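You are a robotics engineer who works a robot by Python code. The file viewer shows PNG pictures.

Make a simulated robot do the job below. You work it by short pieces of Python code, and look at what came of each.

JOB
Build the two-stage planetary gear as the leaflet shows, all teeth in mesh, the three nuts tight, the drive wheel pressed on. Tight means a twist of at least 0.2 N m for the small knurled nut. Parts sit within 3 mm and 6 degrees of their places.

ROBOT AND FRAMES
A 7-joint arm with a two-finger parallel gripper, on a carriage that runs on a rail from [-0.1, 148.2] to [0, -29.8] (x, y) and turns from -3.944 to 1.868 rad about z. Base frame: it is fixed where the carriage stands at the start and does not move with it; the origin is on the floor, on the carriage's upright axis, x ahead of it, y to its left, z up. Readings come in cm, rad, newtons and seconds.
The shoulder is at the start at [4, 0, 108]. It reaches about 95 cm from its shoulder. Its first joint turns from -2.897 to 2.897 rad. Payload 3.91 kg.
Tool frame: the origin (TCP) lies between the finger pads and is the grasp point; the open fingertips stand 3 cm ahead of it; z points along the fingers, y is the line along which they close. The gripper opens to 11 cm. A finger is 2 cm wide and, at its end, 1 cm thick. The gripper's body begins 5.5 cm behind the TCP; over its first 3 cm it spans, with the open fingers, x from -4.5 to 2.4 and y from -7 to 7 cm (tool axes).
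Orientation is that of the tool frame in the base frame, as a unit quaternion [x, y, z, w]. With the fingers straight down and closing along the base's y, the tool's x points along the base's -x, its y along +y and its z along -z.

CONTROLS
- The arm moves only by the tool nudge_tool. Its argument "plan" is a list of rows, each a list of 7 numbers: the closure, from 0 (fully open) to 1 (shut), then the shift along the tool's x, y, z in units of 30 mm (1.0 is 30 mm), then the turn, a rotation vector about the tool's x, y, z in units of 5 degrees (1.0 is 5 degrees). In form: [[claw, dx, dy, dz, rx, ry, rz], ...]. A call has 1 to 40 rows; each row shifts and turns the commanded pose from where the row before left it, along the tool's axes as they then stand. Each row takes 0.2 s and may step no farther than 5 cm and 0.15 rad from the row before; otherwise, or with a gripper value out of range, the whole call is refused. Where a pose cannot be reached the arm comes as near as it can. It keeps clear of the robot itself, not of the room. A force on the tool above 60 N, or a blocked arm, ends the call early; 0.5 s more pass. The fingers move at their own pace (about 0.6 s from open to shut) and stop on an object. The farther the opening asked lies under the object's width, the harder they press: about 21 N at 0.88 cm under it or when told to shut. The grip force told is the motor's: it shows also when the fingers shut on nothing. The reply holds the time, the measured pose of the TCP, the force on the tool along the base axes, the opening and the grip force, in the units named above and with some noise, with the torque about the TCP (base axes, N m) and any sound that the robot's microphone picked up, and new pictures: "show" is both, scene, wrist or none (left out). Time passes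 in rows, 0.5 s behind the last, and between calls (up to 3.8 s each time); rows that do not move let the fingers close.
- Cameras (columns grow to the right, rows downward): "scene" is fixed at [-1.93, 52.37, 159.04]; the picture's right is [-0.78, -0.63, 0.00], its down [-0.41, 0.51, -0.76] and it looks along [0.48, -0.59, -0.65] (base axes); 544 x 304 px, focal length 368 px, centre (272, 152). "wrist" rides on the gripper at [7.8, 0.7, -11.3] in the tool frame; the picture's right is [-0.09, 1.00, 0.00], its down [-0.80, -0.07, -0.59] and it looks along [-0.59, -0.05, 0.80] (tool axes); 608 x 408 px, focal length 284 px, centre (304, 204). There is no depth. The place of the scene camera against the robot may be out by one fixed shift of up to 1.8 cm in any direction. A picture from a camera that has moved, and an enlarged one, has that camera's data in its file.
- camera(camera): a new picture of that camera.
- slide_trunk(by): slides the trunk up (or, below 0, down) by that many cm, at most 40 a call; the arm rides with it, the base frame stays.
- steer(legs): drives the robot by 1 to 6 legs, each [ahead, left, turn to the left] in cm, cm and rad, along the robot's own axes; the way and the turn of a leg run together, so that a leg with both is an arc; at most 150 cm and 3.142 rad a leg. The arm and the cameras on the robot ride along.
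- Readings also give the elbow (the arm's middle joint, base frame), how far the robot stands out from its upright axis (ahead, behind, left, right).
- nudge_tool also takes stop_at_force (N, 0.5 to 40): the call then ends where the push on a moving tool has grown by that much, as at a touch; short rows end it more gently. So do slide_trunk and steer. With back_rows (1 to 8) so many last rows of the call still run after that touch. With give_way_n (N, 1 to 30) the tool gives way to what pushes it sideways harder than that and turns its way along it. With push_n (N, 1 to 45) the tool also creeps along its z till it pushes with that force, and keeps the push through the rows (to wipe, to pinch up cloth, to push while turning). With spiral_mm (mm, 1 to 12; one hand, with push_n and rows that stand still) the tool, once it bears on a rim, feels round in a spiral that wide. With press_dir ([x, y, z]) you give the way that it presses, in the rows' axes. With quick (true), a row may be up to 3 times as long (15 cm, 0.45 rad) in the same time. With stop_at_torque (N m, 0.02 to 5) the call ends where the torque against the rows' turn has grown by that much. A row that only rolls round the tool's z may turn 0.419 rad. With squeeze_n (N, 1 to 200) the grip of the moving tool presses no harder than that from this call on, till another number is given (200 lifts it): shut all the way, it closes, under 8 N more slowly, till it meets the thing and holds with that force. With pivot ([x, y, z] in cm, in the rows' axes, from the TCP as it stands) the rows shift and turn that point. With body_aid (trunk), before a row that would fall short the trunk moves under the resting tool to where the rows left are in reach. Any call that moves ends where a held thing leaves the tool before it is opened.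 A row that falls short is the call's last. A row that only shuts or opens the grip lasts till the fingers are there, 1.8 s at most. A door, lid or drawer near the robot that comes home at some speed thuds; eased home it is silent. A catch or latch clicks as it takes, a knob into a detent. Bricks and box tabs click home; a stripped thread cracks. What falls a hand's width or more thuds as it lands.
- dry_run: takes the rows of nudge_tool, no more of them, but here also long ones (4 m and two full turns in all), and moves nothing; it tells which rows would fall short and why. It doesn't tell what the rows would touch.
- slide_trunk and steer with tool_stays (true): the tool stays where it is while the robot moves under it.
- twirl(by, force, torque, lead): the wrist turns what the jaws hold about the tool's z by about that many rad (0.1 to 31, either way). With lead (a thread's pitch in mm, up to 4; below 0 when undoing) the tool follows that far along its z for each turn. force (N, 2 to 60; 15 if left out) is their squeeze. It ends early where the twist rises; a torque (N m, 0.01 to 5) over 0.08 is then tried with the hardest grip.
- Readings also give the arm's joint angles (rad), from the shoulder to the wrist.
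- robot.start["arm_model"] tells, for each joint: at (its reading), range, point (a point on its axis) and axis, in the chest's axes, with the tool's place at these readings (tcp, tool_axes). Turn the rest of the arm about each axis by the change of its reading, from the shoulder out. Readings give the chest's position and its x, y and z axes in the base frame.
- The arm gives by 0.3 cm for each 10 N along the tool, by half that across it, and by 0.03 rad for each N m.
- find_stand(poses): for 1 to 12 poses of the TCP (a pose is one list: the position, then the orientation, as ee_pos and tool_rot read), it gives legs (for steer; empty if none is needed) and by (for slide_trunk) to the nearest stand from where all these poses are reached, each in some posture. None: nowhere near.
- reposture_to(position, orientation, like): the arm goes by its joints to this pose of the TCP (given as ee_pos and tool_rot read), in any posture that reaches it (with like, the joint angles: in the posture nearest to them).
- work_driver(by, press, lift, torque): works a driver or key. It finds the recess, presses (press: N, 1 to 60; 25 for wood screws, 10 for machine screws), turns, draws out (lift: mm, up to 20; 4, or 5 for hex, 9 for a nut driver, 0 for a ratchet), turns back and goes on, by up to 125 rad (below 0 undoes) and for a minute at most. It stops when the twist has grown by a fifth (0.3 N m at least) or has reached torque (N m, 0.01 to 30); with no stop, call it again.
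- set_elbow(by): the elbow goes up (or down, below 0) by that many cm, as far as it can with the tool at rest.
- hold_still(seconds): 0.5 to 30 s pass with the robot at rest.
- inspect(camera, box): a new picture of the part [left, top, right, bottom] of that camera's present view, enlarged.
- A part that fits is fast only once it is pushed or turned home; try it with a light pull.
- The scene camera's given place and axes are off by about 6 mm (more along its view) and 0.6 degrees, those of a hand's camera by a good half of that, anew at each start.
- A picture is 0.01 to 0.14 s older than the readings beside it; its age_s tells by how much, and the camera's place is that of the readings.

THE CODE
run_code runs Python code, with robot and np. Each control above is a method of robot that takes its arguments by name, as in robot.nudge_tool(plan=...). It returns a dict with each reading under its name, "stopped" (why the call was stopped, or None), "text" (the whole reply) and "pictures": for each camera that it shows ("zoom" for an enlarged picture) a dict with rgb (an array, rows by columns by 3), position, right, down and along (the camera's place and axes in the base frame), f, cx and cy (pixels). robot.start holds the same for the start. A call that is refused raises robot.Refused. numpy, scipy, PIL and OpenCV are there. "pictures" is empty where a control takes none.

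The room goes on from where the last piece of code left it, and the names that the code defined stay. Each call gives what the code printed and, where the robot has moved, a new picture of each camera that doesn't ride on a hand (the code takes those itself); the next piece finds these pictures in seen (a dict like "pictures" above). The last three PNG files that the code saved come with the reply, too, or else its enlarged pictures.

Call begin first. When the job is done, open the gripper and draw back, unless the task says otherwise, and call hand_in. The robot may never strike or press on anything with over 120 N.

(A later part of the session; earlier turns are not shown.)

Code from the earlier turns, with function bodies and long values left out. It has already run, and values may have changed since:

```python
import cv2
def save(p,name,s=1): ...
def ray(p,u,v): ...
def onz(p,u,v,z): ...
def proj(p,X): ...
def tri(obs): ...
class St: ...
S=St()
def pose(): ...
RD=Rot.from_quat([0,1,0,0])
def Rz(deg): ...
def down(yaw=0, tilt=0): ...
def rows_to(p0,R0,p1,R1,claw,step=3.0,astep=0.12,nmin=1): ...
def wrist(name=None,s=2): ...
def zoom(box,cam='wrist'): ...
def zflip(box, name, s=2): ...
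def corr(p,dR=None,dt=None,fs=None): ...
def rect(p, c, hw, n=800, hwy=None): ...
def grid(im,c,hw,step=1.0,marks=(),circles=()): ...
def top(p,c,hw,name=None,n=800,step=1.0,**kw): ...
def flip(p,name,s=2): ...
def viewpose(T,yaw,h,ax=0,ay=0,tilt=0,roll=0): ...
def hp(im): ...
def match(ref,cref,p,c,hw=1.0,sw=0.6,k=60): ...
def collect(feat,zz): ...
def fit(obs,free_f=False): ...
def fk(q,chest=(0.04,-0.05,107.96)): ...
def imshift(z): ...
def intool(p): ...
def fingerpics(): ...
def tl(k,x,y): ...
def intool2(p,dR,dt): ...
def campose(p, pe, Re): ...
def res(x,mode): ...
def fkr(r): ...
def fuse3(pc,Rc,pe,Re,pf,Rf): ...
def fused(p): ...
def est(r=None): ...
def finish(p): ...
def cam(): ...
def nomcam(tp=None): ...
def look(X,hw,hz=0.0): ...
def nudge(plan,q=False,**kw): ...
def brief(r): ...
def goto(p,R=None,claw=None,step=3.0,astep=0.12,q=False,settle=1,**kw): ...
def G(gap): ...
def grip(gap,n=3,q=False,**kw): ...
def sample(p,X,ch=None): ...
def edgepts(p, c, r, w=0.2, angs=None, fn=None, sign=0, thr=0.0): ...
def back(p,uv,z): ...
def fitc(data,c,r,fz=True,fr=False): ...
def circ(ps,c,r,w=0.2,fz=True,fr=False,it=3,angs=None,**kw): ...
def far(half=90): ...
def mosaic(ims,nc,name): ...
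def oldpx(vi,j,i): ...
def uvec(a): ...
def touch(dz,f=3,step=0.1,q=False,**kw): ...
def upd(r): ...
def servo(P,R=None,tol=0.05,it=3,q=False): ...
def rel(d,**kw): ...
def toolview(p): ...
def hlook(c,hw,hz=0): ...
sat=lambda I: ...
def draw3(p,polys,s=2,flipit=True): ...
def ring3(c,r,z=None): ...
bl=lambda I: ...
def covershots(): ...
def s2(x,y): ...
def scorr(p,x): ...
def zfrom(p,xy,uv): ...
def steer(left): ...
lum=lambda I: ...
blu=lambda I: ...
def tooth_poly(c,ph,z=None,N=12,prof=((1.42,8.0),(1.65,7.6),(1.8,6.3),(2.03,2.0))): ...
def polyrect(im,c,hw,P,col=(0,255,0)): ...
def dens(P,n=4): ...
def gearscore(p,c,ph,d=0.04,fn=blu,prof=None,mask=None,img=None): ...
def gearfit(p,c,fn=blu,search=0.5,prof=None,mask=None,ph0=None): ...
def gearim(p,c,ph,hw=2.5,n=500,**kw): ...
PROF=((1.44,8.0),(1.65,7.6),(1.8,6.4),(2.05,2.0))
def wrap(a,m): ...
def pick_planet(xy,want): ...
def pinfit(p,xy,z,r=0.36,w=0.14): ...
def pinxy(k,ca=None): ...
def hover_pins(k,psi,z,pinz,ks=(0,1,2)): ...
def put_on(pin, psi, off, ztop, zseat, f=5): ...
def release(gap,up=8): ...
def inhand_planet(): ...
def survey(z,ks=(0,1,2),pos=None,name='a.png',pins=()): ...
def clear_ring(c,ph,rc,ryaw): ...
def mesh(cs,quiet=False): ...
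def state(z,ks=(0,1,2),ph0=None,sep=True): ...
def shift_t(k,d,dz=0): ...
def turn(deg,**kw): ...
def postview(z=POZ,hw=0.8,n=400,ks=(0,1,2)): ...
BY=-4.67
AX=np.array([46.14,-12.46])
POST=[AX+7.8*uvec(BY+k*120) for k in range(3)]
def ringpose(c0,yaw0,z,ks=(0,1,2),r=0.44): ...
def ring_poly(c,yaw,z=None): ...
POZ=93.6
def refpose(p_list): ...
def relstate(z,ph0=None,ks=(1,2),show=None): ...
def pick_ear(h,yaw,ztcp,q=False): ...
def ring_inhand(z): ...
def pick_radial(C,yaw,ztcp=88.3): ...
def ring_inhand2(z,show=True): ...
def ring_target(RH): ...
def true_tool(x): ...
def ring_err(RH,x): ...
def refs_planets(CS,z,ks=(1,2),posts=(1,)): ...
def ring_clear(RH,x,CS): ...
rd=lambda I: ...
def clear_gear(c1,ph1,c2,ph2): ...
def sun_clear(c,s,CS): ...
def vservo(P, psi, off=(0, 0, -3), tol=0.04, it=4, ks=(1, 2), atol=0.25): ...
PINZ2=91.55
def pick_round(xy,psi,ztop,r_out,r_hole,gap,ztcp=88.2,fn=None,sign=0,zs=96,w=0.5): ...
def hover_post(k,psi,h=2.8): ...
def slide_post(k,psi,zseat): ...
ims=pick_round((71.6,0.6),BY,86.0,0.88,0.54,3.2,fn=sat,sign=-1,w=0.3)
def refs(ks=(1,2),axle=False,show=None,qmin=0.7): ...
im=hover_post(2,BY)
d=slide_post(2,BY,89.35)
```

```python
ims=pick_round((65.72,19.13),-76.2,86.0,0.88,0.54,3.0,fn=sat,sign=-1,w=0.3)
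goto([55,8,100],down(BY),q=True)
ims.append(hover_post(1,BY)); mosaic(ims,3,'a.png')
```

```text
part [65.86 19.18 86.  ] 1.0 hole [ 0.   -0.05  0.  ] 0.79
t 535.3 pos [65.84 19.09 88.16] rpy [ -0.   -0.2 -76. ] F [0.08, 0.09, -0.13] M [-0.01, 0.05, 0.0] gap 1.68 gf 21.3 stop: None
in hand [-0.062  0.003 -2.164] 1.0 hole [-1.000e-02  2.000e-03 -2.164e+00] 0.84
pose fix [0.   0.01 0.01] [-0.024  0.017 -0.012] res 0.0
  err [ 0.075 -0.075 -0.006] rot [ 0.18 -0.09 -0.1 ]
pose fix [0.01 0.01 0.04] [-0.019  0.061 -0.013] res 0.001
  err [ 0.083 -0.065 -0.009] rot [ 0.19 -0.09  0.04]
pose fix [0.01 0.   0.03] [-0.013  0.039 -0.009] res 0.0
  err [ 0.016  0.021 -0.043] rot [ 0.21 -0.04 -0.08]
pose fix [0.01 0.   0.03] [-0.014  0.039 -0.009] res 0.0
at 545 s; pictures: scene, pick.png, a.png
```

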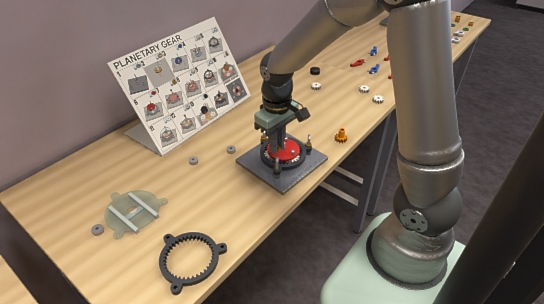

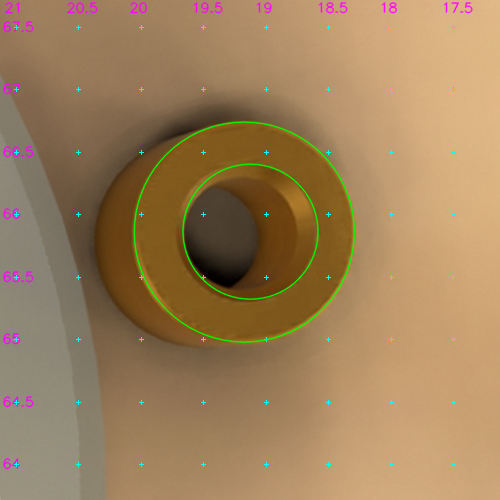

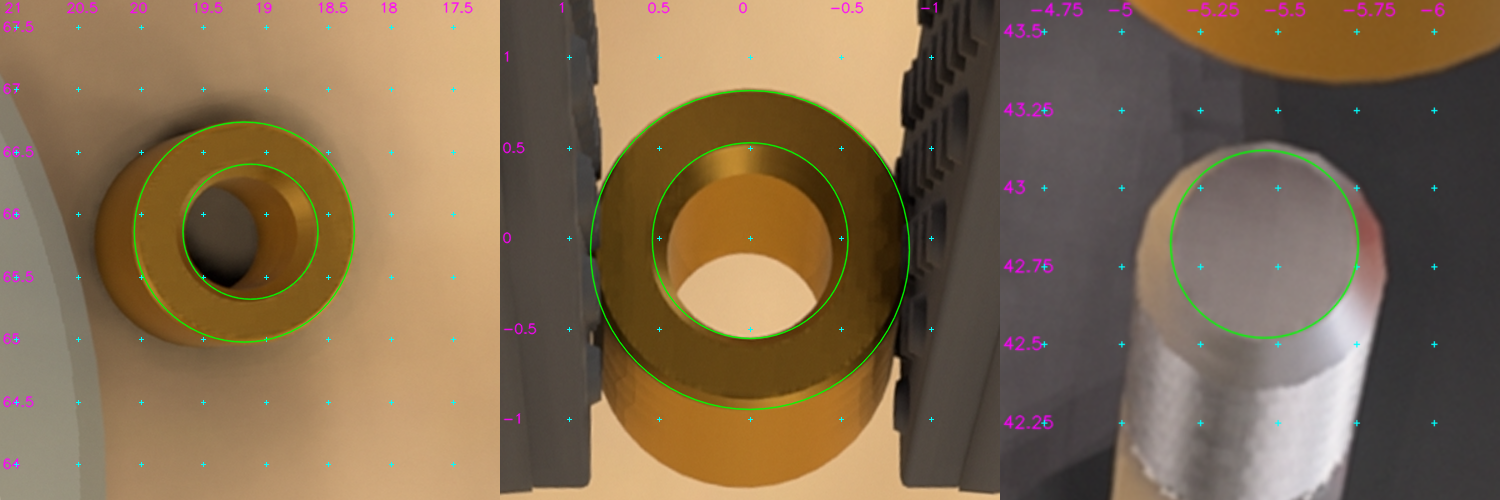

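```python
d=slide_post(1,BY,89.35)
if abs(d)<0.3:
    release(2.8,9)
    goto([46,2,103],q=True)
    steer(-15)
    goto([AX[0]-0.3,AX[1],100],down(BY),claw=0,q=True)
    sh=[]; fix,x=refs((0,1,2),False,sh)
    p=fix(look([*AX,90.3],9)); flip(p,'a.png')
    ims=[]
    for k in range(3):
        X=np.r_[pinxy(k),PINZ2]; pp=fix(look(X,1)); ims.append(top(pp,X,.8,n=400,step=.25,circles=[(X[0],X[1],0.33)]))
    mosaic(sh+ims,3,'b.png')
```

```text
entry off [ 0.   -0.05] 0.34
t 557.1 pos [42.82 -5.48 92.66] rpy [-0.1  0.2 -4.7] F [-1.5, 2.2, 1.1] M [0.07, 0.07, 0.03] gap 1.66 gf 21.0 stop: stopped in row 32: the force on the tool changed by as much as was asked; the commanded pose now lies on the row's line, as far along as the tool got
    stopped in row 32: the force on the tool changed by as much as was asked; the commanded pose now lies on the row's line, as far along as the tool got
above seat 0.15
t 562.3 pos [ 46.11 -13.11 102.97] rpy [ 0.1  0.1 -4.7] F [-0.6, -0.8, 0.4] M [0.05, 0.05, -0.01] gap 2.84 gf 0.1 stop: None
[-0.18, -15.32, 0.003] [0.01, -15.41, 107.99] [[1.0, 0.0001, 0.0], [-0.0001, 1.0, 0.0013], [0.0, -0.0013, 1.0]]
pose fix [-0.01  0.03  0.01] [ 0.01  -0.057 -0.032] res 0.003
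at 564 s; pictures: scene, a.png, b.png
```

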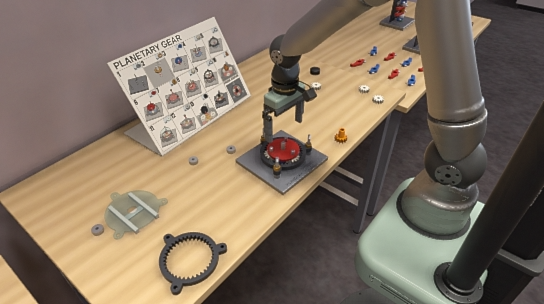

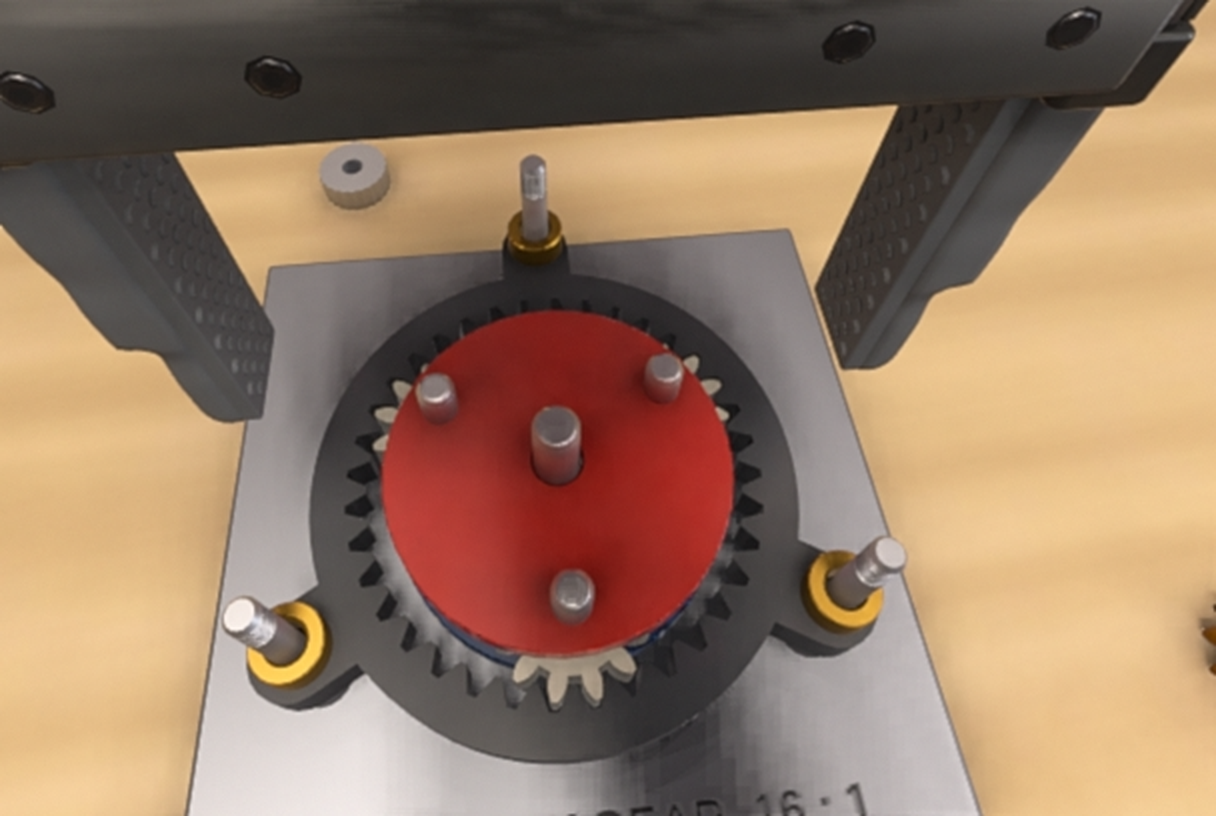

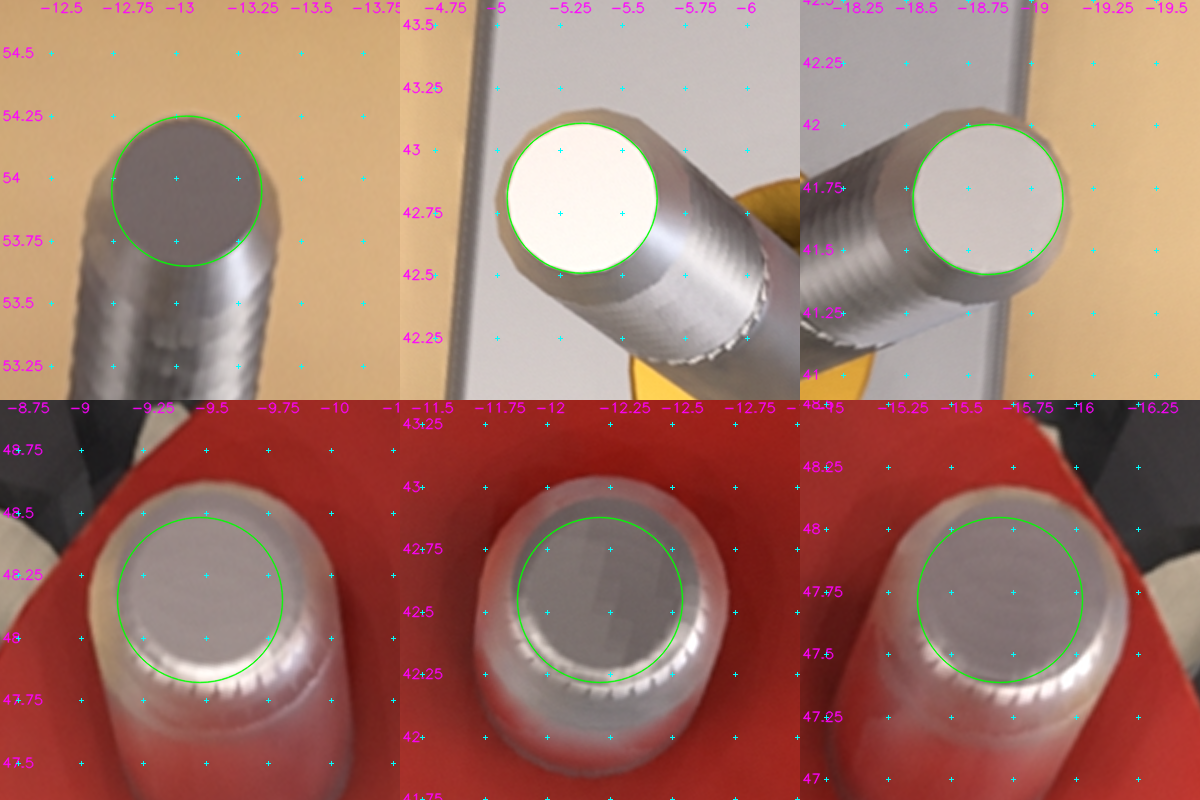

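```python
CA=55.8; COFF=np.array([0.04,-0.03])
def pinxy(k,ca=None): return AX+COFF+3.6*uvec((CA if ca is None else ca)+120*k)
def hover2(k,psi):
    t=pinxy(k); z=101.2
    goto([*S.cmd[0][:2],z],q=True); goto([t[0],t[1],z],down(psi),q=True); servo([t[0],t[1],z],down(psi),q=True)
    X=np.r_[t,PINZ2]; pp=look(X,1)
    return top(pp,X,.8,n=500,step=.25,circles=[(X[0],X[1],0.33)])
goto([44,-45,101],q=True)
pick_planet((39.55,-60.05),24.5); im=inhand_planet()
im2=hover2(0,24.5); mosaic([im,im2],2,'a.png')
```

```text
planet [ 39.47 -60.14  86.4 ] 7.1 0.99 grip yaw 22.1
t 575.0 pos [ 39.45 -60.14  88.3 ] rpy [ 0.1  0.  22.2] F [-0.1, 0.16, -0.09] M [0.01, -0.01, 0.0] gap 3.86 gf 21.3 stop: None
in hand [-0.034 -0.031 -1.896] 13.92 0.43
hole in hand [-3.100e-02 -1.000e-03 -1.896e+00] 1.0
at 584 s; pictures: scene, a.png
```

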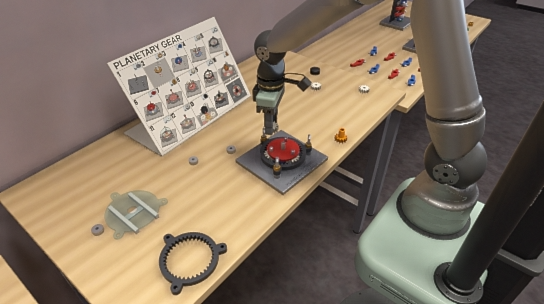

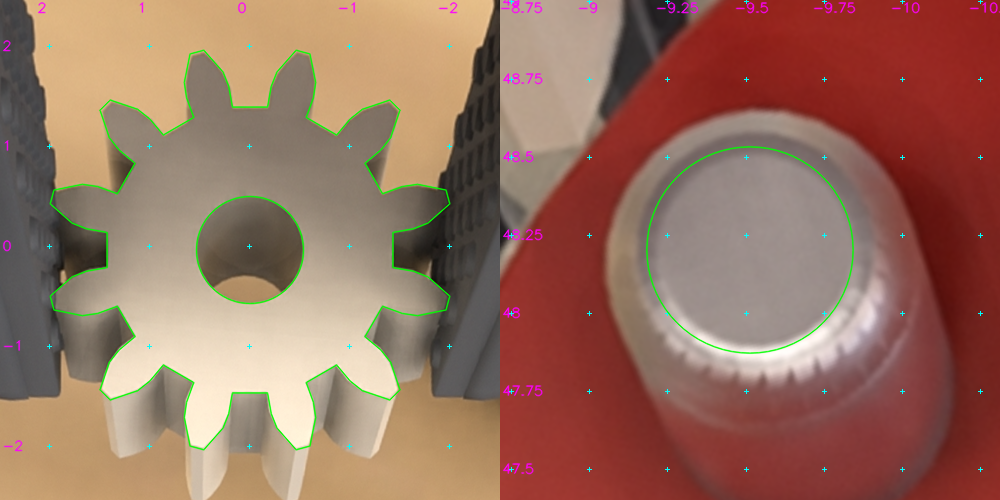

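```python
r=put_on(pinxy(0),24.8,S.held['hole'][:2],94.85,93.6)
assert abs(est()[0][2]-93.6)<0.3
release(4.7,7.5)
goto([46,-45,101],q=True)
pick_planet((46.9,-63.1),-5.2); im=inhand_planet()
im2=hover2(1,-5.2); mosaic([im,im2],2,'a.png')
```

```text
t 587.4 pos [48.25 -9.47 95.18] rpy [-0.   0.  24.6] F [0.1, 0.5, -0.4] M [-0.01, 0.0, 0.0] gap 3.86 gf 20.7 stop: None
t 593.2 pos [48.24 -9.47 93.68] rpy [-0.  -0.  24.6] F [0.5, 0.2, 0.4] M [0.02, 0.0, 0.0] gap 3.86 gf 20.9 stop: stopped in row 26: the force on the tool changed by as much as was asked; the commanded pose now lies on the row's line, as far along as the tool got
    stopped in row 26: the force on the tool changed by as much as was asked; the commanded pose now lies on the row's line, as far along as the tool got
above seat by 0.08
planet [ 46.94 -63.28  86.4 ] 16.0 0.99 grip yaw 1.0
t 608.8 pos [ 46.95 -63.24  88.26] rpy [ 0.2 -0.   1. ] F [-0.12, -0.03, 0.32] M [0.04, -0.03, -0.04] gap 3.87 gf 20.8 stop: None
in hand [-0.064 -0.031 -1.862] 14.19 0.44
hole in hand [-0.061 -0.002 -1.862] 1.0
at 618 s; pictures: scene, a.png
```

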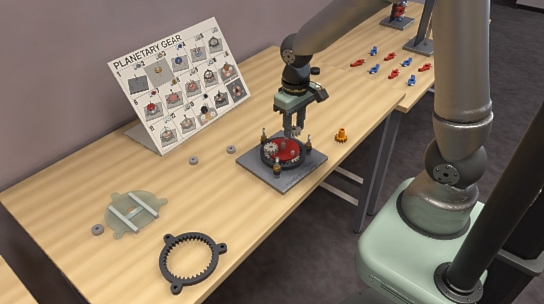

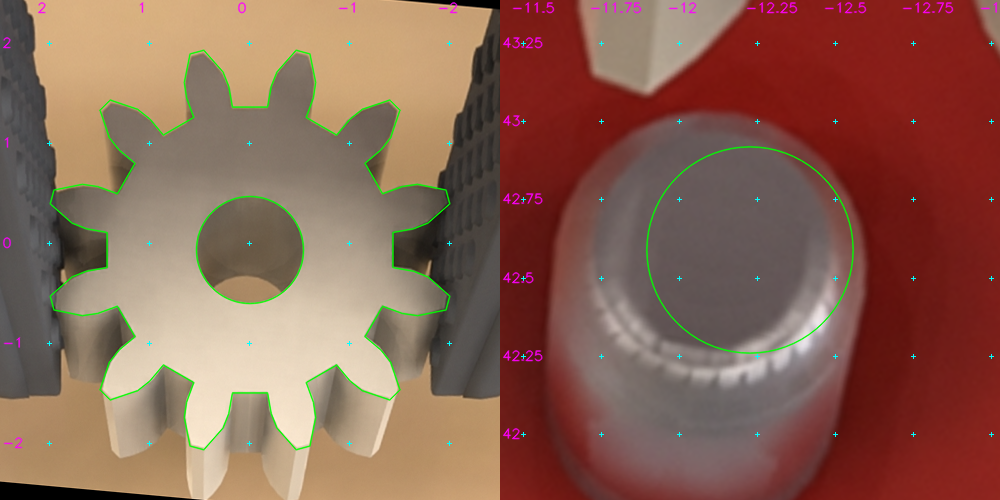

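```python
r=put_on((42.61,-12.12),-5.2,S.held['hole'][:2],94.82,93.57)
CA=55.2
def phases(z,ks,show=None):
    cs={}
    for k in ks:
        pp=look([*pinxy(k),z],2.4)
        def mask(X):
            uv=proj(pp,X); return (uv[:,0]>3)&(uv[:,0]<604)&(uv[:,1]>3)&(uv[:,1]<404)
        c,ph,sc_=gearfit(pp,[*pinxy(k),z],prof=PROF,search=0.2,ph0=10,mask=mask); cs[k]=(c,ph)
        print(' planet',k,np.round(c,3),'ph',round(ph,2),round(sc_,2))
        if show is not None: show.append(gearim(pp,c,ph,prof=PROF,n=600))
    return cs
sh=[]; cs=phases(91.7,(0,1),sh); mosaic(sh,2,'a.png')
```

```text
t 621.5 pos [ 42.62 -12.04  95.15] rpy [ 0.2 -0.1 -5.2] F [0.6, -0.2, 0.2] M [0.0, 0.04, -0.02] gap 3.87 gf 21.3 stop: None
t 624.1 pos [ 42.63 -12.06  94.67] rpy [-0.   0.  -5.2] F [-2.1, -0.2, -0.3] M [-0.01, 0.04, 0.01] gap 3.87 gf 21.1 stop: stopped in row 10: the force on the tool changed by as much as was asked; the commanded pose now lies on the row's line, as far along as the tool got
    stopped in row 10: the force on the tool changed by as much as was asked; the commanded pose now lies on the row's line, as far along as the tool got
above seat by 1.1
 planet 0 [48.255 -9.402 91.7  ] ph 9.15 0.28
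 planet 1 [ 42.447 -12.082  91.7  ] ph 9.43 0.28
at 624 s; pictures: scene, a.png
```

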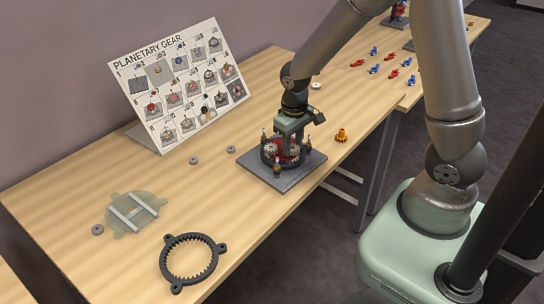

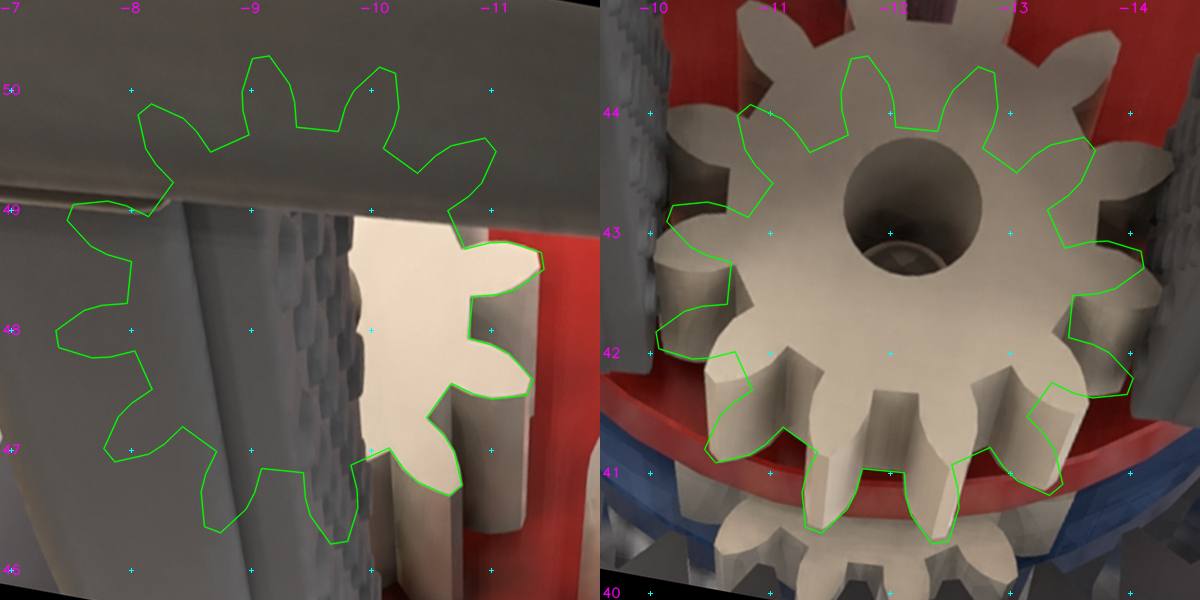

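```python
rel([-0.07,0,0.03],q=True)
r=touch(1.55,6,0.07)
print(est()[0][2]-93.57)
sh=[]; cs=phases(91.7,(0,1),sh); mosaic(sh,2,'a.png')
```

```text
t 629.0 pos [ 42.56 -12.1   93.66] rpy [ 0.  -0.1 -5.3] F [-0.3, 1.3, -0.9] M [0.0, -0.03, -0.01] gap 3.87 gf 21.4 stop: stopped in row 20: the force on the tool changed by as much as was asked; the commanded pose now lies on the row's line, as far along as the tool got
    stopped in row 20: the force on the tool changed by as much as was asked; the commanded pose now lies on the row's line, as far along as the tool got
0.08751813346428605
 planet 0 [48.382 -9.579 91.7  ] ph 2.71 0.16
 planet 1 [ 42.582 -12.118  91.7  ] ph 9.9 0.88
at 629 s; pictures: scene, a.png
```

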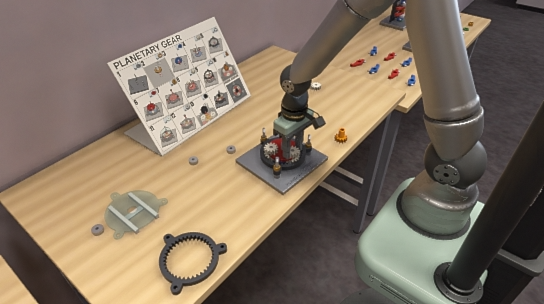

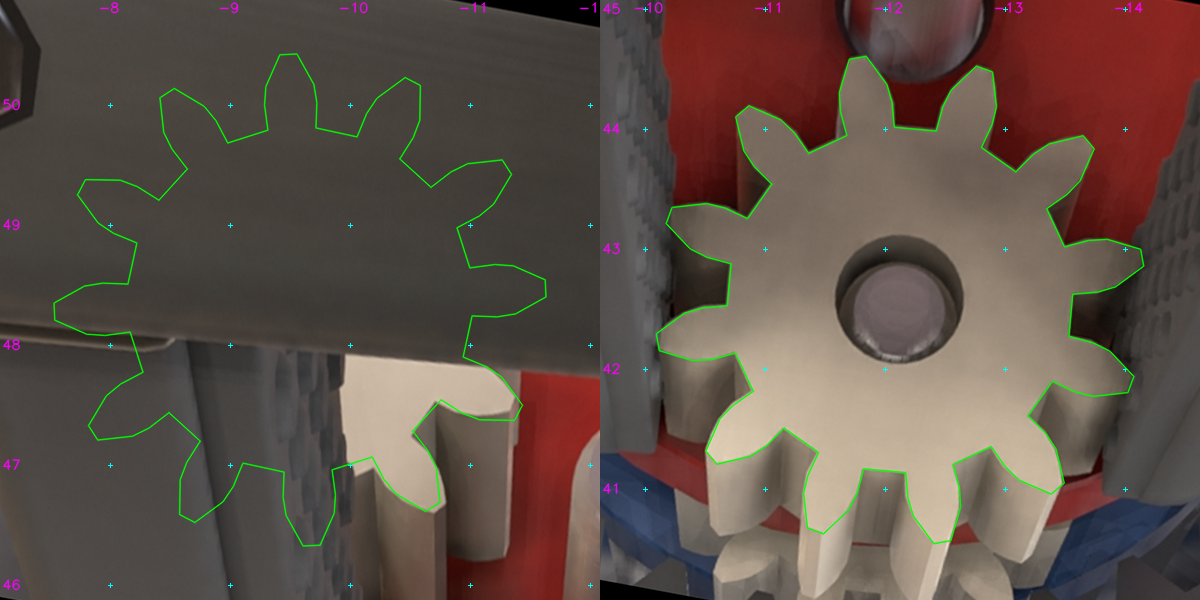

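```python
release(4.7,7.5)
goto([55,-45,101],q=True)
pick_planet((61.4,-53.5),-35.2); im=inhand_planet()
im2=hover2(2,-35.2); sh=[]; cs=phases(91.7,(0,1),sh); mosaic([im,im2]+[cv2.resize(s_,(500,500)) for s_ in sh],2,'a.png')
```

```text
planet [ 61.84 -53.83  86.4 ] 1.6 0.27 grip yaw -43.4
Traceback (most recent call last):
  File "code84", line 4, in <module>
    pick_planet((61.4,-53.5),-35.2); im=inhand_planet()
    ~~~~~~~~~~~^^^^^^^^^^^^^^^^^^^^
  File "code39", line 9, in pick_planet
    assert sc_>0.6
           ^^^^^^^
AssertionError
at 638 s; pictures: scene, 904_zoom.png
```

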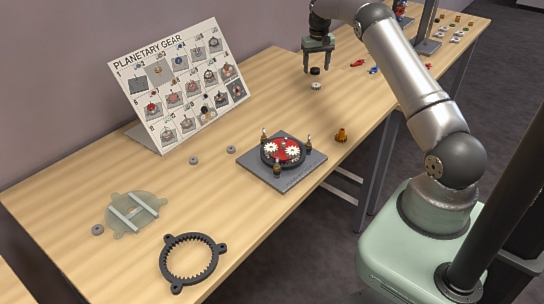

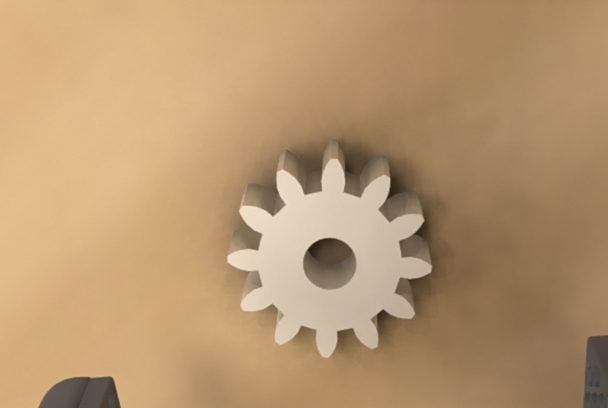

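```python
p=look([61.4,-53.5,86.4],2.8); X=onz(p,330,263,86.4); print(X)
pick_planet(X[:2],-35.2); im=inhand_planet()
im2=hover2(2,-35.2); sh=[]; cs=phases(91.7,(0,1),sh); mosaic([im,im2]+[cv2.resize(s_,(500,500)) for s_ in sh],2,'a.png')
```

```text
[ 62.23549607 -53.61169073  86.4       ]
planet [ 62.25 -53.65  86.4 ] 16.9 0.98 grip yaw -28.1
t 645.1 pos [ 62.24 -53.66  88.37] rpy [  0.3   0.  -27.8] F [0.01, 0.27, 0.04] M [-0.01, 0.03, 0.0] gap 3.86 gf 21.2 stop: None
in hand [-0.029 -0.007 -1.972] 14.86 0.67
hole in hand [-0.028 -0.002 -1.972] 1.0
 planet 0 [48.17  -9.451 91.7  ] ph 10.27 1.0
 planet 1 [ 42.577 -12.127  91.7  ] ph 9.75 1.0
at 654 s; pictures: scene, a.png
```

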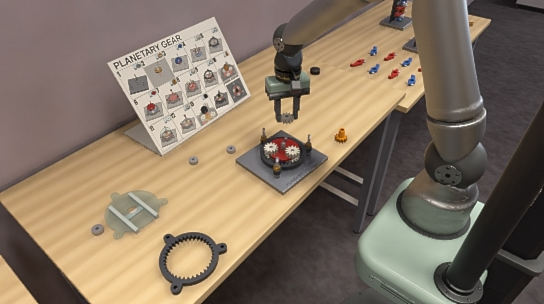

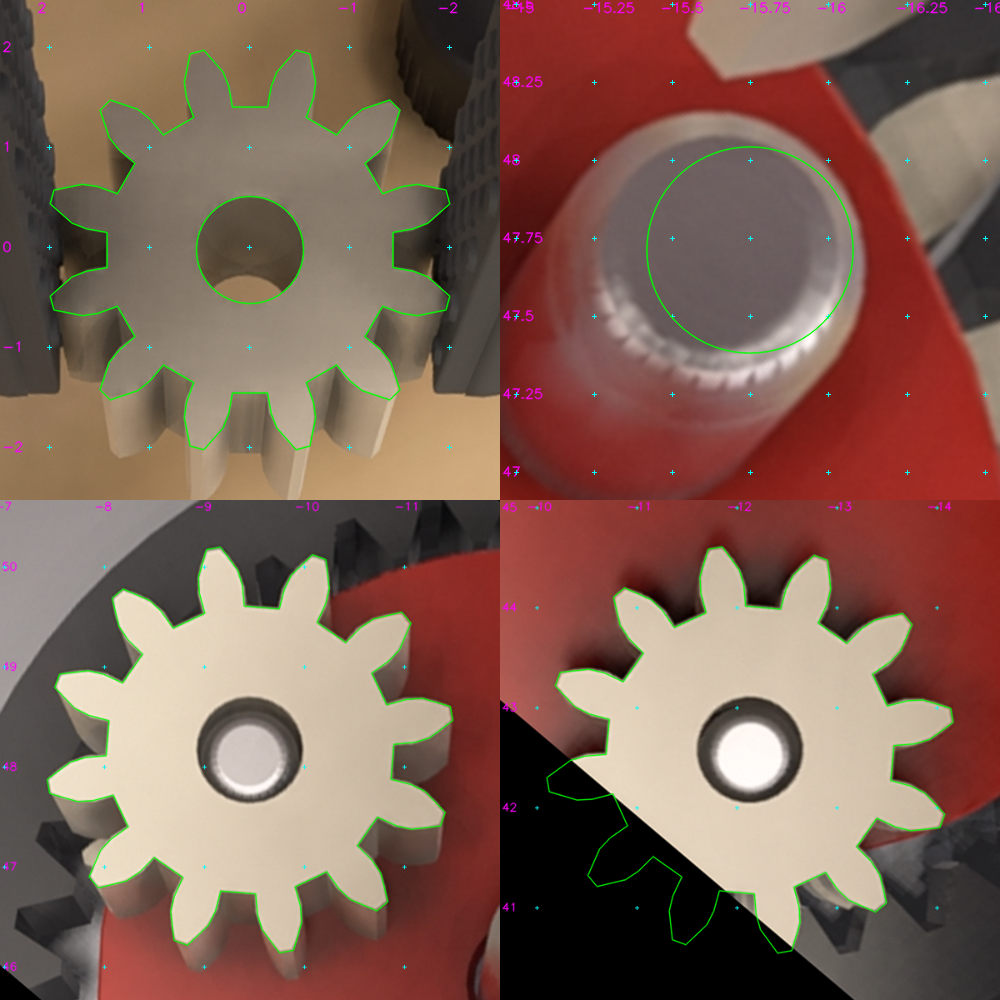

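```python
r=put_on((47.71,-15.66),-35.0,S.held['hole'][:2],94.92,93.67,f=6)
if abs(est()[0][2]-93.67)<0.3:
    cs=phases(91.7,(0,1,2))
    d=(cs[0][1]+cs[1][1])/2-cs[2][1]; print('turn',d)
    if abs(d)>0.4:
        turn(d); cs=phases(91.7,(0,1,2))
    release(4.7,6)
    goto([*(AX-0.6*uvec(BY)),S.cmd[0][2]],down(BY),claw=G(10.4),q=True)
    servo([*(AX-0.6*uvec(BY)),96.5],down(BY))
    CS2,im=relstate(91.7,10); save(im,'a.png')
```

```text
t 657.2 pos [ 47.72 -15.64  95.25] rpy [ -0.1   0.  -35.1] F [-0.4, -0.2, -0.1] M [0.03, -0.01, 0.0] gap 3.86 gf 21.3 stop: None
t 663.3 pos [ 47.78 -15.66  93.73] rpy [ -0.1  -0.  -35.1] F [-0.2, -0.2, 0.7] M [0.01, -0.01, -0.01] gap 3.86 gf 20.9 stop: stopped in row 28: the force on the tool changed by as much as was asked; the commanded pose now lies on the row's line, as far along as the tool got
    stopped in row 28: the force on the tool changed by as much as was asked; the commanded pose now lies on the row's line, as far along as the tool got
above seat by 0.06
 planet 0 [48.252 -9.427 91.7  ] ph 10.25 1.0
 planet 1 [ 42.628 -12.115  91.7  ] ph 9.68 0.99
 planet 2 [ 47.78  -15.685  91.7  ] ph 9.68 0.86
turn 0.28461768986882596
t 669.8 pos [ 45.54 -12.43  96.53] rpy [ 0.1  0.  -4.8] F [0.0, -0.4, -0.1] M [0.03, -0.02, -0.01] gap 10.31 gf 0.0 stop: None
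pose fix [-0.   -0.01 -0.12] [ 0.058 -0.041 -0.002] res 0.001
 planet 0 r 3.613 ang 54.77 ph 10.23 err -1.21 clear 0.010 score 0.93
 planet 1 r 3.532 ang 55.54 ph 9.71 err -0.20 clear 0.065 score 0.97
 planet 2 r 3.650 ang 56.12 ph 9.58 err 0.83 clear 0.006 score 0.88
 centre off [ 0.056 -0.017]
at 670 s; pictures: scene, a.png
```

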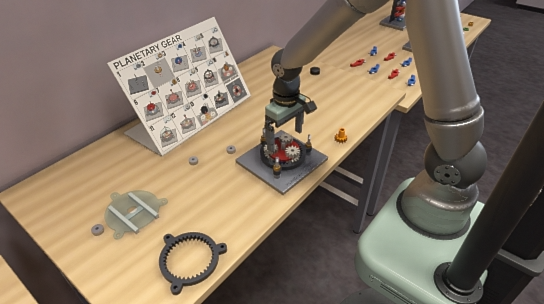

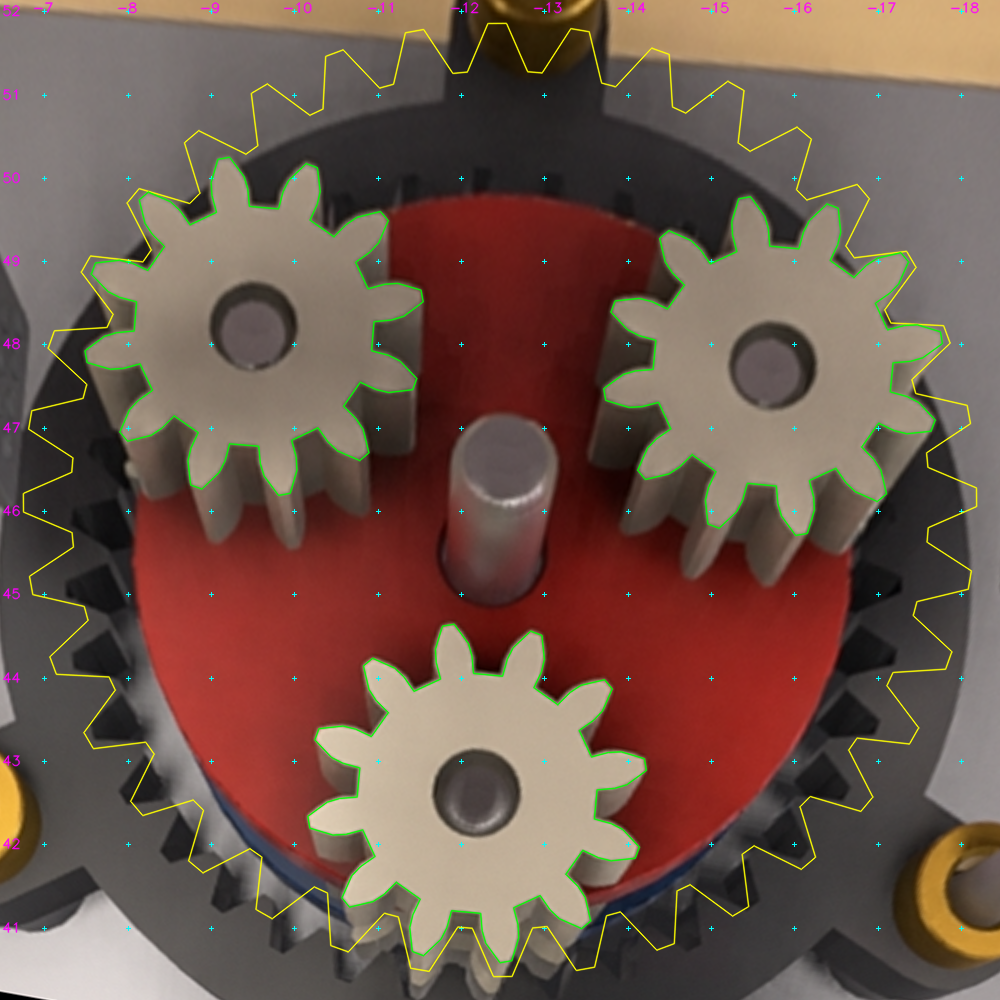

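```python
goto([S.cmd[0][0],S.cmd[0][1],102],q=True)
goto([44,27,102],down(0),claw=G(7),q=True); goto([44,27,96],q=True)
C,yaw,ims=ringpose((42.4,27.05),-2.1,86.37,r=0.455); mosaic(ims,3,'b.png')
t,psi,hw_=pick_radial(C,yaw)
ht=toolview(hw_); top(ht,[0,0,86.37-est()[0][2]],3.2,'a.png',n=700,step=.5)
```

```text
hole 0 [50.319 26.903 86.37 ] 1.0
hole 1 [38.855 34.081 86.37 ] 1.0
hole 2 [38.363 20.579 86.37 ] 1.0
centre [42.512 27.188] yaw -2.09 R [7.812 7.804 7.804]
t 680.7 pos [39.27 33.36 89.78] rpy [-0.1 -0.1 27.9] F [0.0, -1.6, 0.1] M [0.01, 0.05, 0.03] gap 4.93 gf 0.0 stop: None
at 681 s; pictures: scene, b.png, a.png
```

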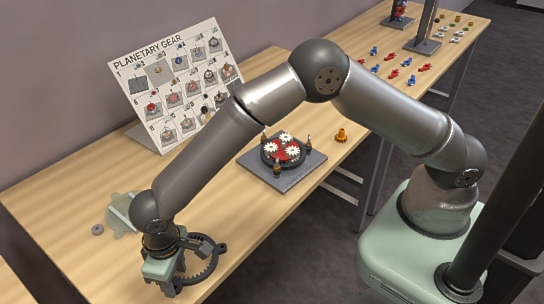

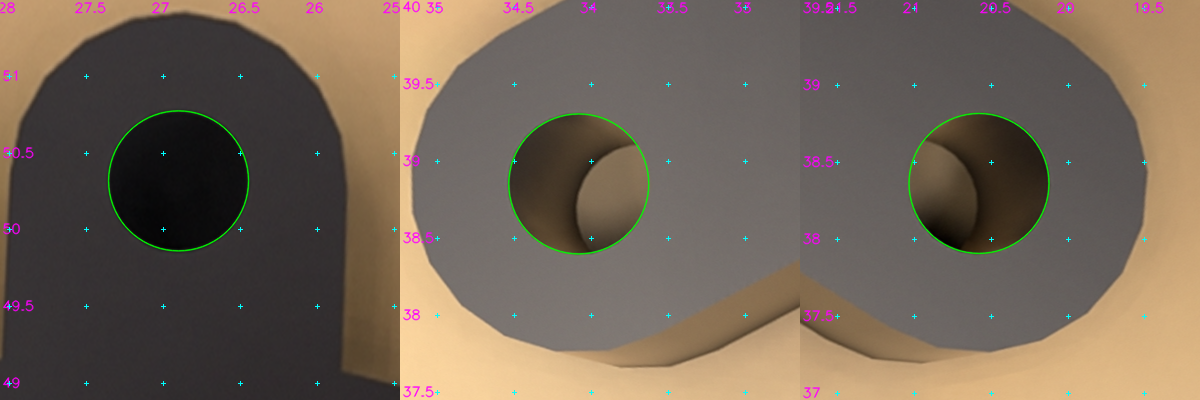

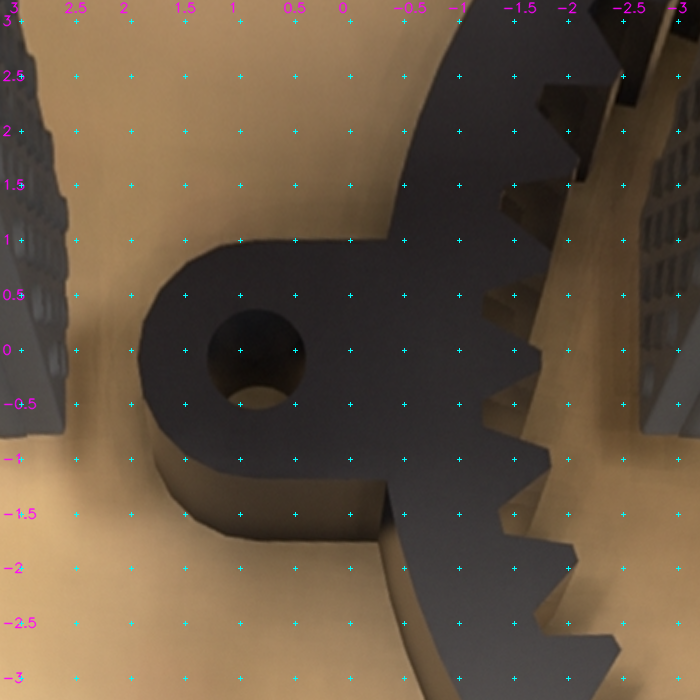

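```python
rel(Rz(psi).apply([-0.06,0.03,0]),q=True)
r=touch(1.5,3,0.12); assert not r['stopped']
r=grip(0,4); pz=est()[0][2]
o0,ims0=ring_inhand2(86.37-pz)
rel([0,0,1.2],step=0.15)
o1,ims1=ring_inhand2(86.37-pz)
assert np.abs(o1[1]-o0[1]).max()<0.1
def ring_from(o,z):
    d=np.linalg.norm(o[0]-o[1]); cam0=corr(campose(dict(f=283.8,cx=304.,cy=204.),np.zeros(3),RD))['position']
    A,B=[cam0+(x-cam0)*13.51/d for x in o]
    yaw=np.degrees(np.arctan2(*(A-B)[1::-1]))-60
    return dict(c=A[:2]-7.8*uvec(90+yaw),yaw=yaw,top=A[2])
RH=ring_from(o1,86.37-pz); print(RH)
t,psi=ring_target(RH); print(t,psi)
goto([S.cmd[0][0],S.cmd[0][1],100.6],step=1.5,q=True)
goto([*t,100.6],down(psi),step=1.5,q=True)
servo([*t,100.6],down(psi),tol=0.04,it=4)
sh=[]; fix,x=refs((0,1,2),False,sh); print(ring_err(RH,x)); mosaic(sh,3,'a.png')
```

```text
t 684.5 pos [39.19 33.36 88.23] rpy [ 0.3  0.  28. ] F [-0.4, -0.1, 0.2] M [0.01, -0.01, 0.06] gap 4.93 gf 0.1 stop: None
t 685.7 pos [39.18 33.36 88.23] rpy [ 0.3  0.  28. ] F [-0.19, -0.22, 0.04] M [0.05, -0.14, -0.02] gap 3.79 gf 20.7 stop: None
 hole 90 [-0.004  0.805 -1.863] r 0.456 0.98
 hole 210 [ -6.743 -10.925  -1.863] r 0.457 1.0
 dist 13.528 (13.51) yaw 0.13
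t 687.6 pos [39.23 33.33 89.38] rpy [ 0.3  0.  27.9] F [-0.6, 0.1, -2.2] M [0.14, 0.07, 0.01] gap 3.79 gf 21.5 stop: None
 hole 90 [-0.005  0.806 -1.863] r 0.456 0.98
 hole 210 [ -6.743 -10.925  -1.863] r 0.458 1.0
 dist 13.528 (13.51) yaw 0.12
{'c': array([ 2.06317337e-03, -6.99469707e+00]), 'yaw': np.float64(0.12426384883048058), 'top': np.float64(-1.8455470005704857)}
[43.1593025  -6.13218571] 25.205736151169518
t 698.0 pos [ 43.16  -6.18 100.6 ] rpy [ 0.1 -0.1 25.2] F [0.1, -0.8, -1.6] M [0.14, -0.01, -0.01] gap 3.79 gf 20.7 stop: None
pose fix [-0.02 -0.02 -0.06] [ 0.034 -0.064 -0.047] res 0.002
[[ 4.4000e-02 -1.1800e-01  9.7306e+01]
 [ 2.0000e-02 -1.1600e-01  9.7285e+01]
 [ 3.1000e-02 -1.3700e-01  9.7303e+01]]
at 698 s; pictures: scene, a.png
```

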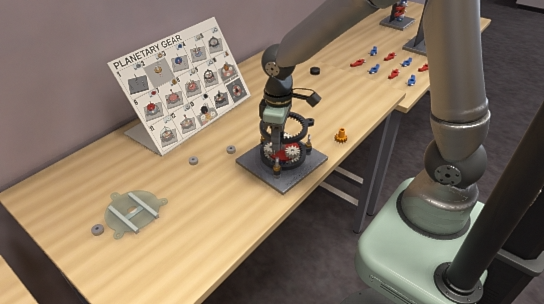

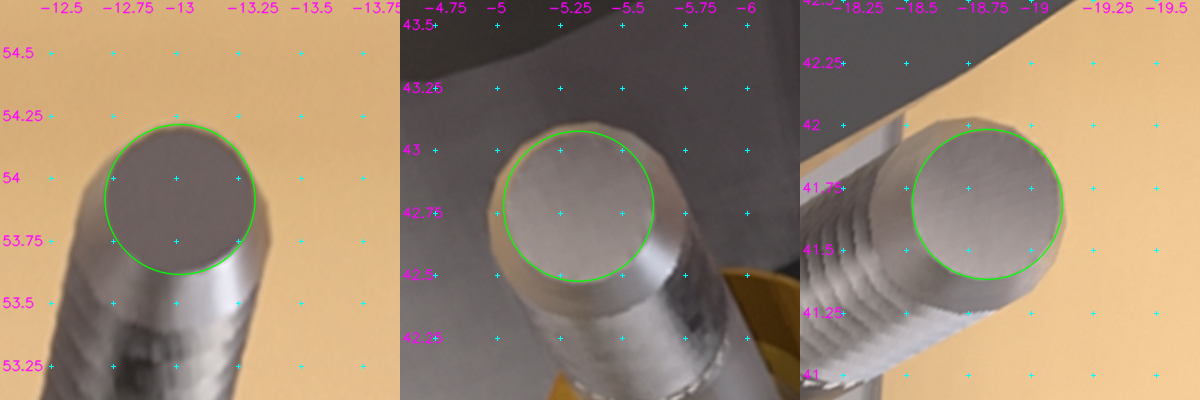

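```python
rel([-0.02,0.1,-3.2],step=0.8,q=True)
servo([t[0]-0.01,t[1]+0.06,97.2],down(psi),tol=0.035,it=4)
r=touch(est()[0][2]-95.25,4,0.07)
fix,x=refs_planets(CS2,91.7); print(ring_err(RH,x)); ring_clear(RH,x,CS2)
p=look([*AX,91.7],7); flip(p,'a.png')
```

```text
t 702.2 pos [43.1  -6.07 97.17] rpy [-0. -0. 25.] F [0.3, 0.4, -2.3] M [0.09, 0.07, 0.0] gap 3.79 gf 21.7 stop: None
t 708.2 pos [43.1  -6.05 95.27] rpy [ 0.   0.1 25. ] F [-0.9, -0.5, -1.4] M [0.11, 0.1, -0.01] gap 3.79 gf 20.8 stop: None
 planet 1 [-0.071  0.055  0.   ] 0.96
 planet 2 [-0.069  0.056  0.   ] 0.97
 post 1 [-0.072  0.056  0.   ] 1.0
pose fix [-0.01 -0.01 -0.02] [ 0.07  -0.051 -0.004] res 0.001
[[ 1.5000e-02  3.0000e-02  9.2020e+01]
 [-3.9000e-02  3.4000e-02  9.2024e+01]
 [-1.6000e-02 -1.5000e-02  9.2012e+01]]
ring off [-0.013  0.016] yaw -0.23 clear [0.013, 0.047, -0.028]
at 708 s; pictures: scene, a.png
```

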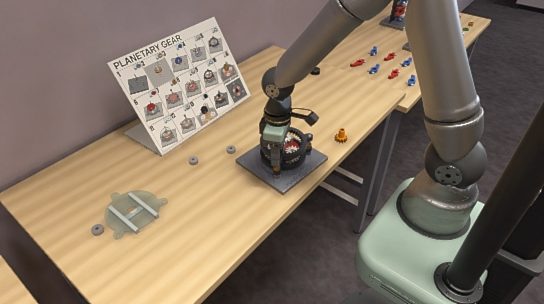

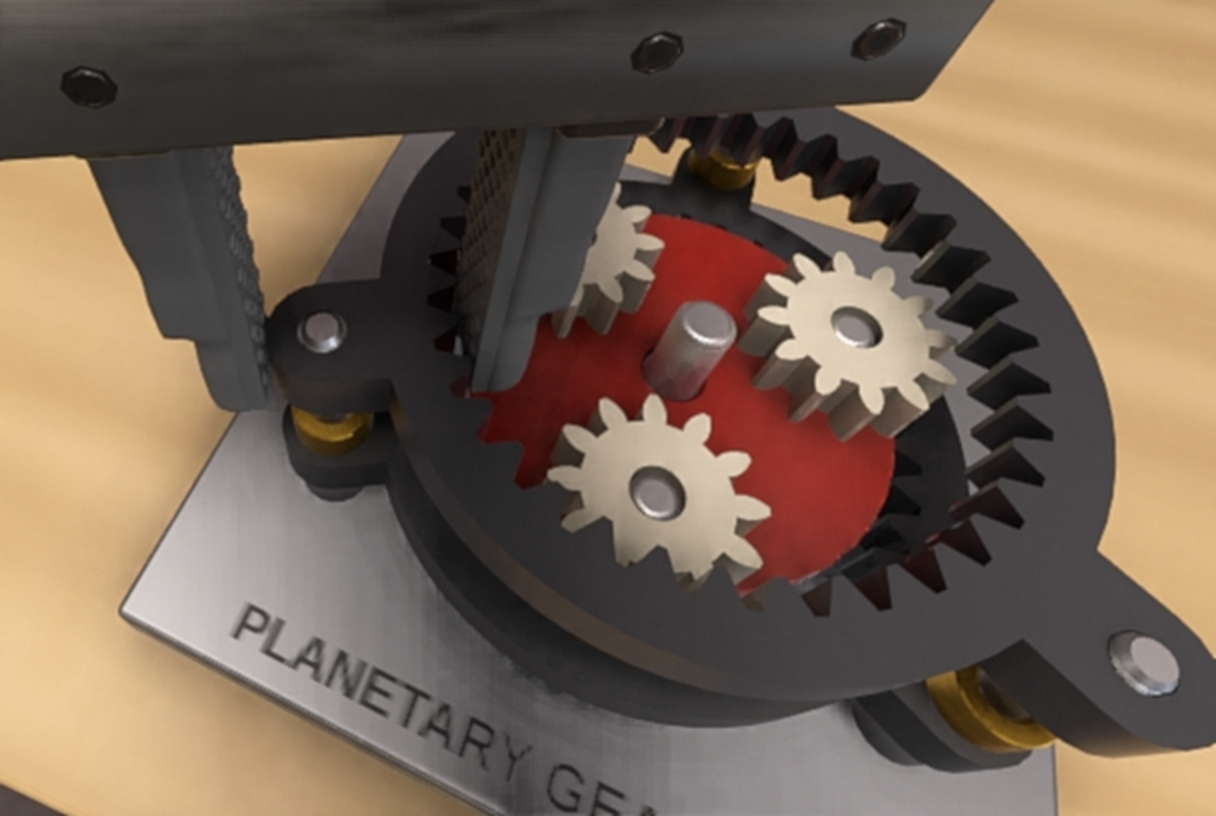

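```python
tgt=np.array([0.035,-0.015])
for i in range(5):
    fix,x=refs_planets(CS2,91.7); d,dy=ring_clear(RH,x,CS2)
    if min(clear_ring(CS2[k][0],CS2[k][1],AX+d,BY+dy) for k in range(3))>0.008: break
    dd=tgt-d
    goto(S.cmd[0]+np.r_[dd*0.5,-0.03],Rz(-dy*0.5)*S.cmd[1],q=True,settle=2)
r=touch(2.0,4,0.05)
p=look([*AX,91.7],7); flip(p,'a.png')
```

```text
planet 1 [-0.071  0.055  0.   ] 0.95
 planet 2 [-0.07   0.056  0.   ] 0.99
 post 1 [-0.072  0.056  0.   ] 1.0
pose fix [-0.01 -0.01 -0.02] [ 0.07  -0.051 -0.002] res 0.001
ring off [-0.013  0.017] yaw -0.23 clear [0.013, 0.047, -0.028]
 planet 1 [-0.009  0.046  0.   ] 0.98
 planet 2 [0.006 0.033 0.   ] 0.97
 post 1 [-0.005  0.061  0.   ] 0.99
pose fix [-0.    0.01  0.01] [ 0.026 -0.052 -0.034] res 0.002
ring off [ 0.042 -0.01 ] yaw 0.1 clear [0.044, 0.037, 0.025]
t 716.4 pos [43.18 -6.09 93.75] rpy [ 0.2 -0.1 25.4] F [0.3, 0.4, -2.1] M [0.12, 0.02, -0.04] gap 3.79 gf 21.7 stop: stopped in row 35: the force on the tool changed by as much as was asked; the commanded pose now lies on the row's line, as far along as the tool got
    stopped in row 35: the force on the tool changed by as much as was asked; the commanded pose now lies on the row's line, as far along as the tool got
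at 716 s; pictures: scene, a.png
```

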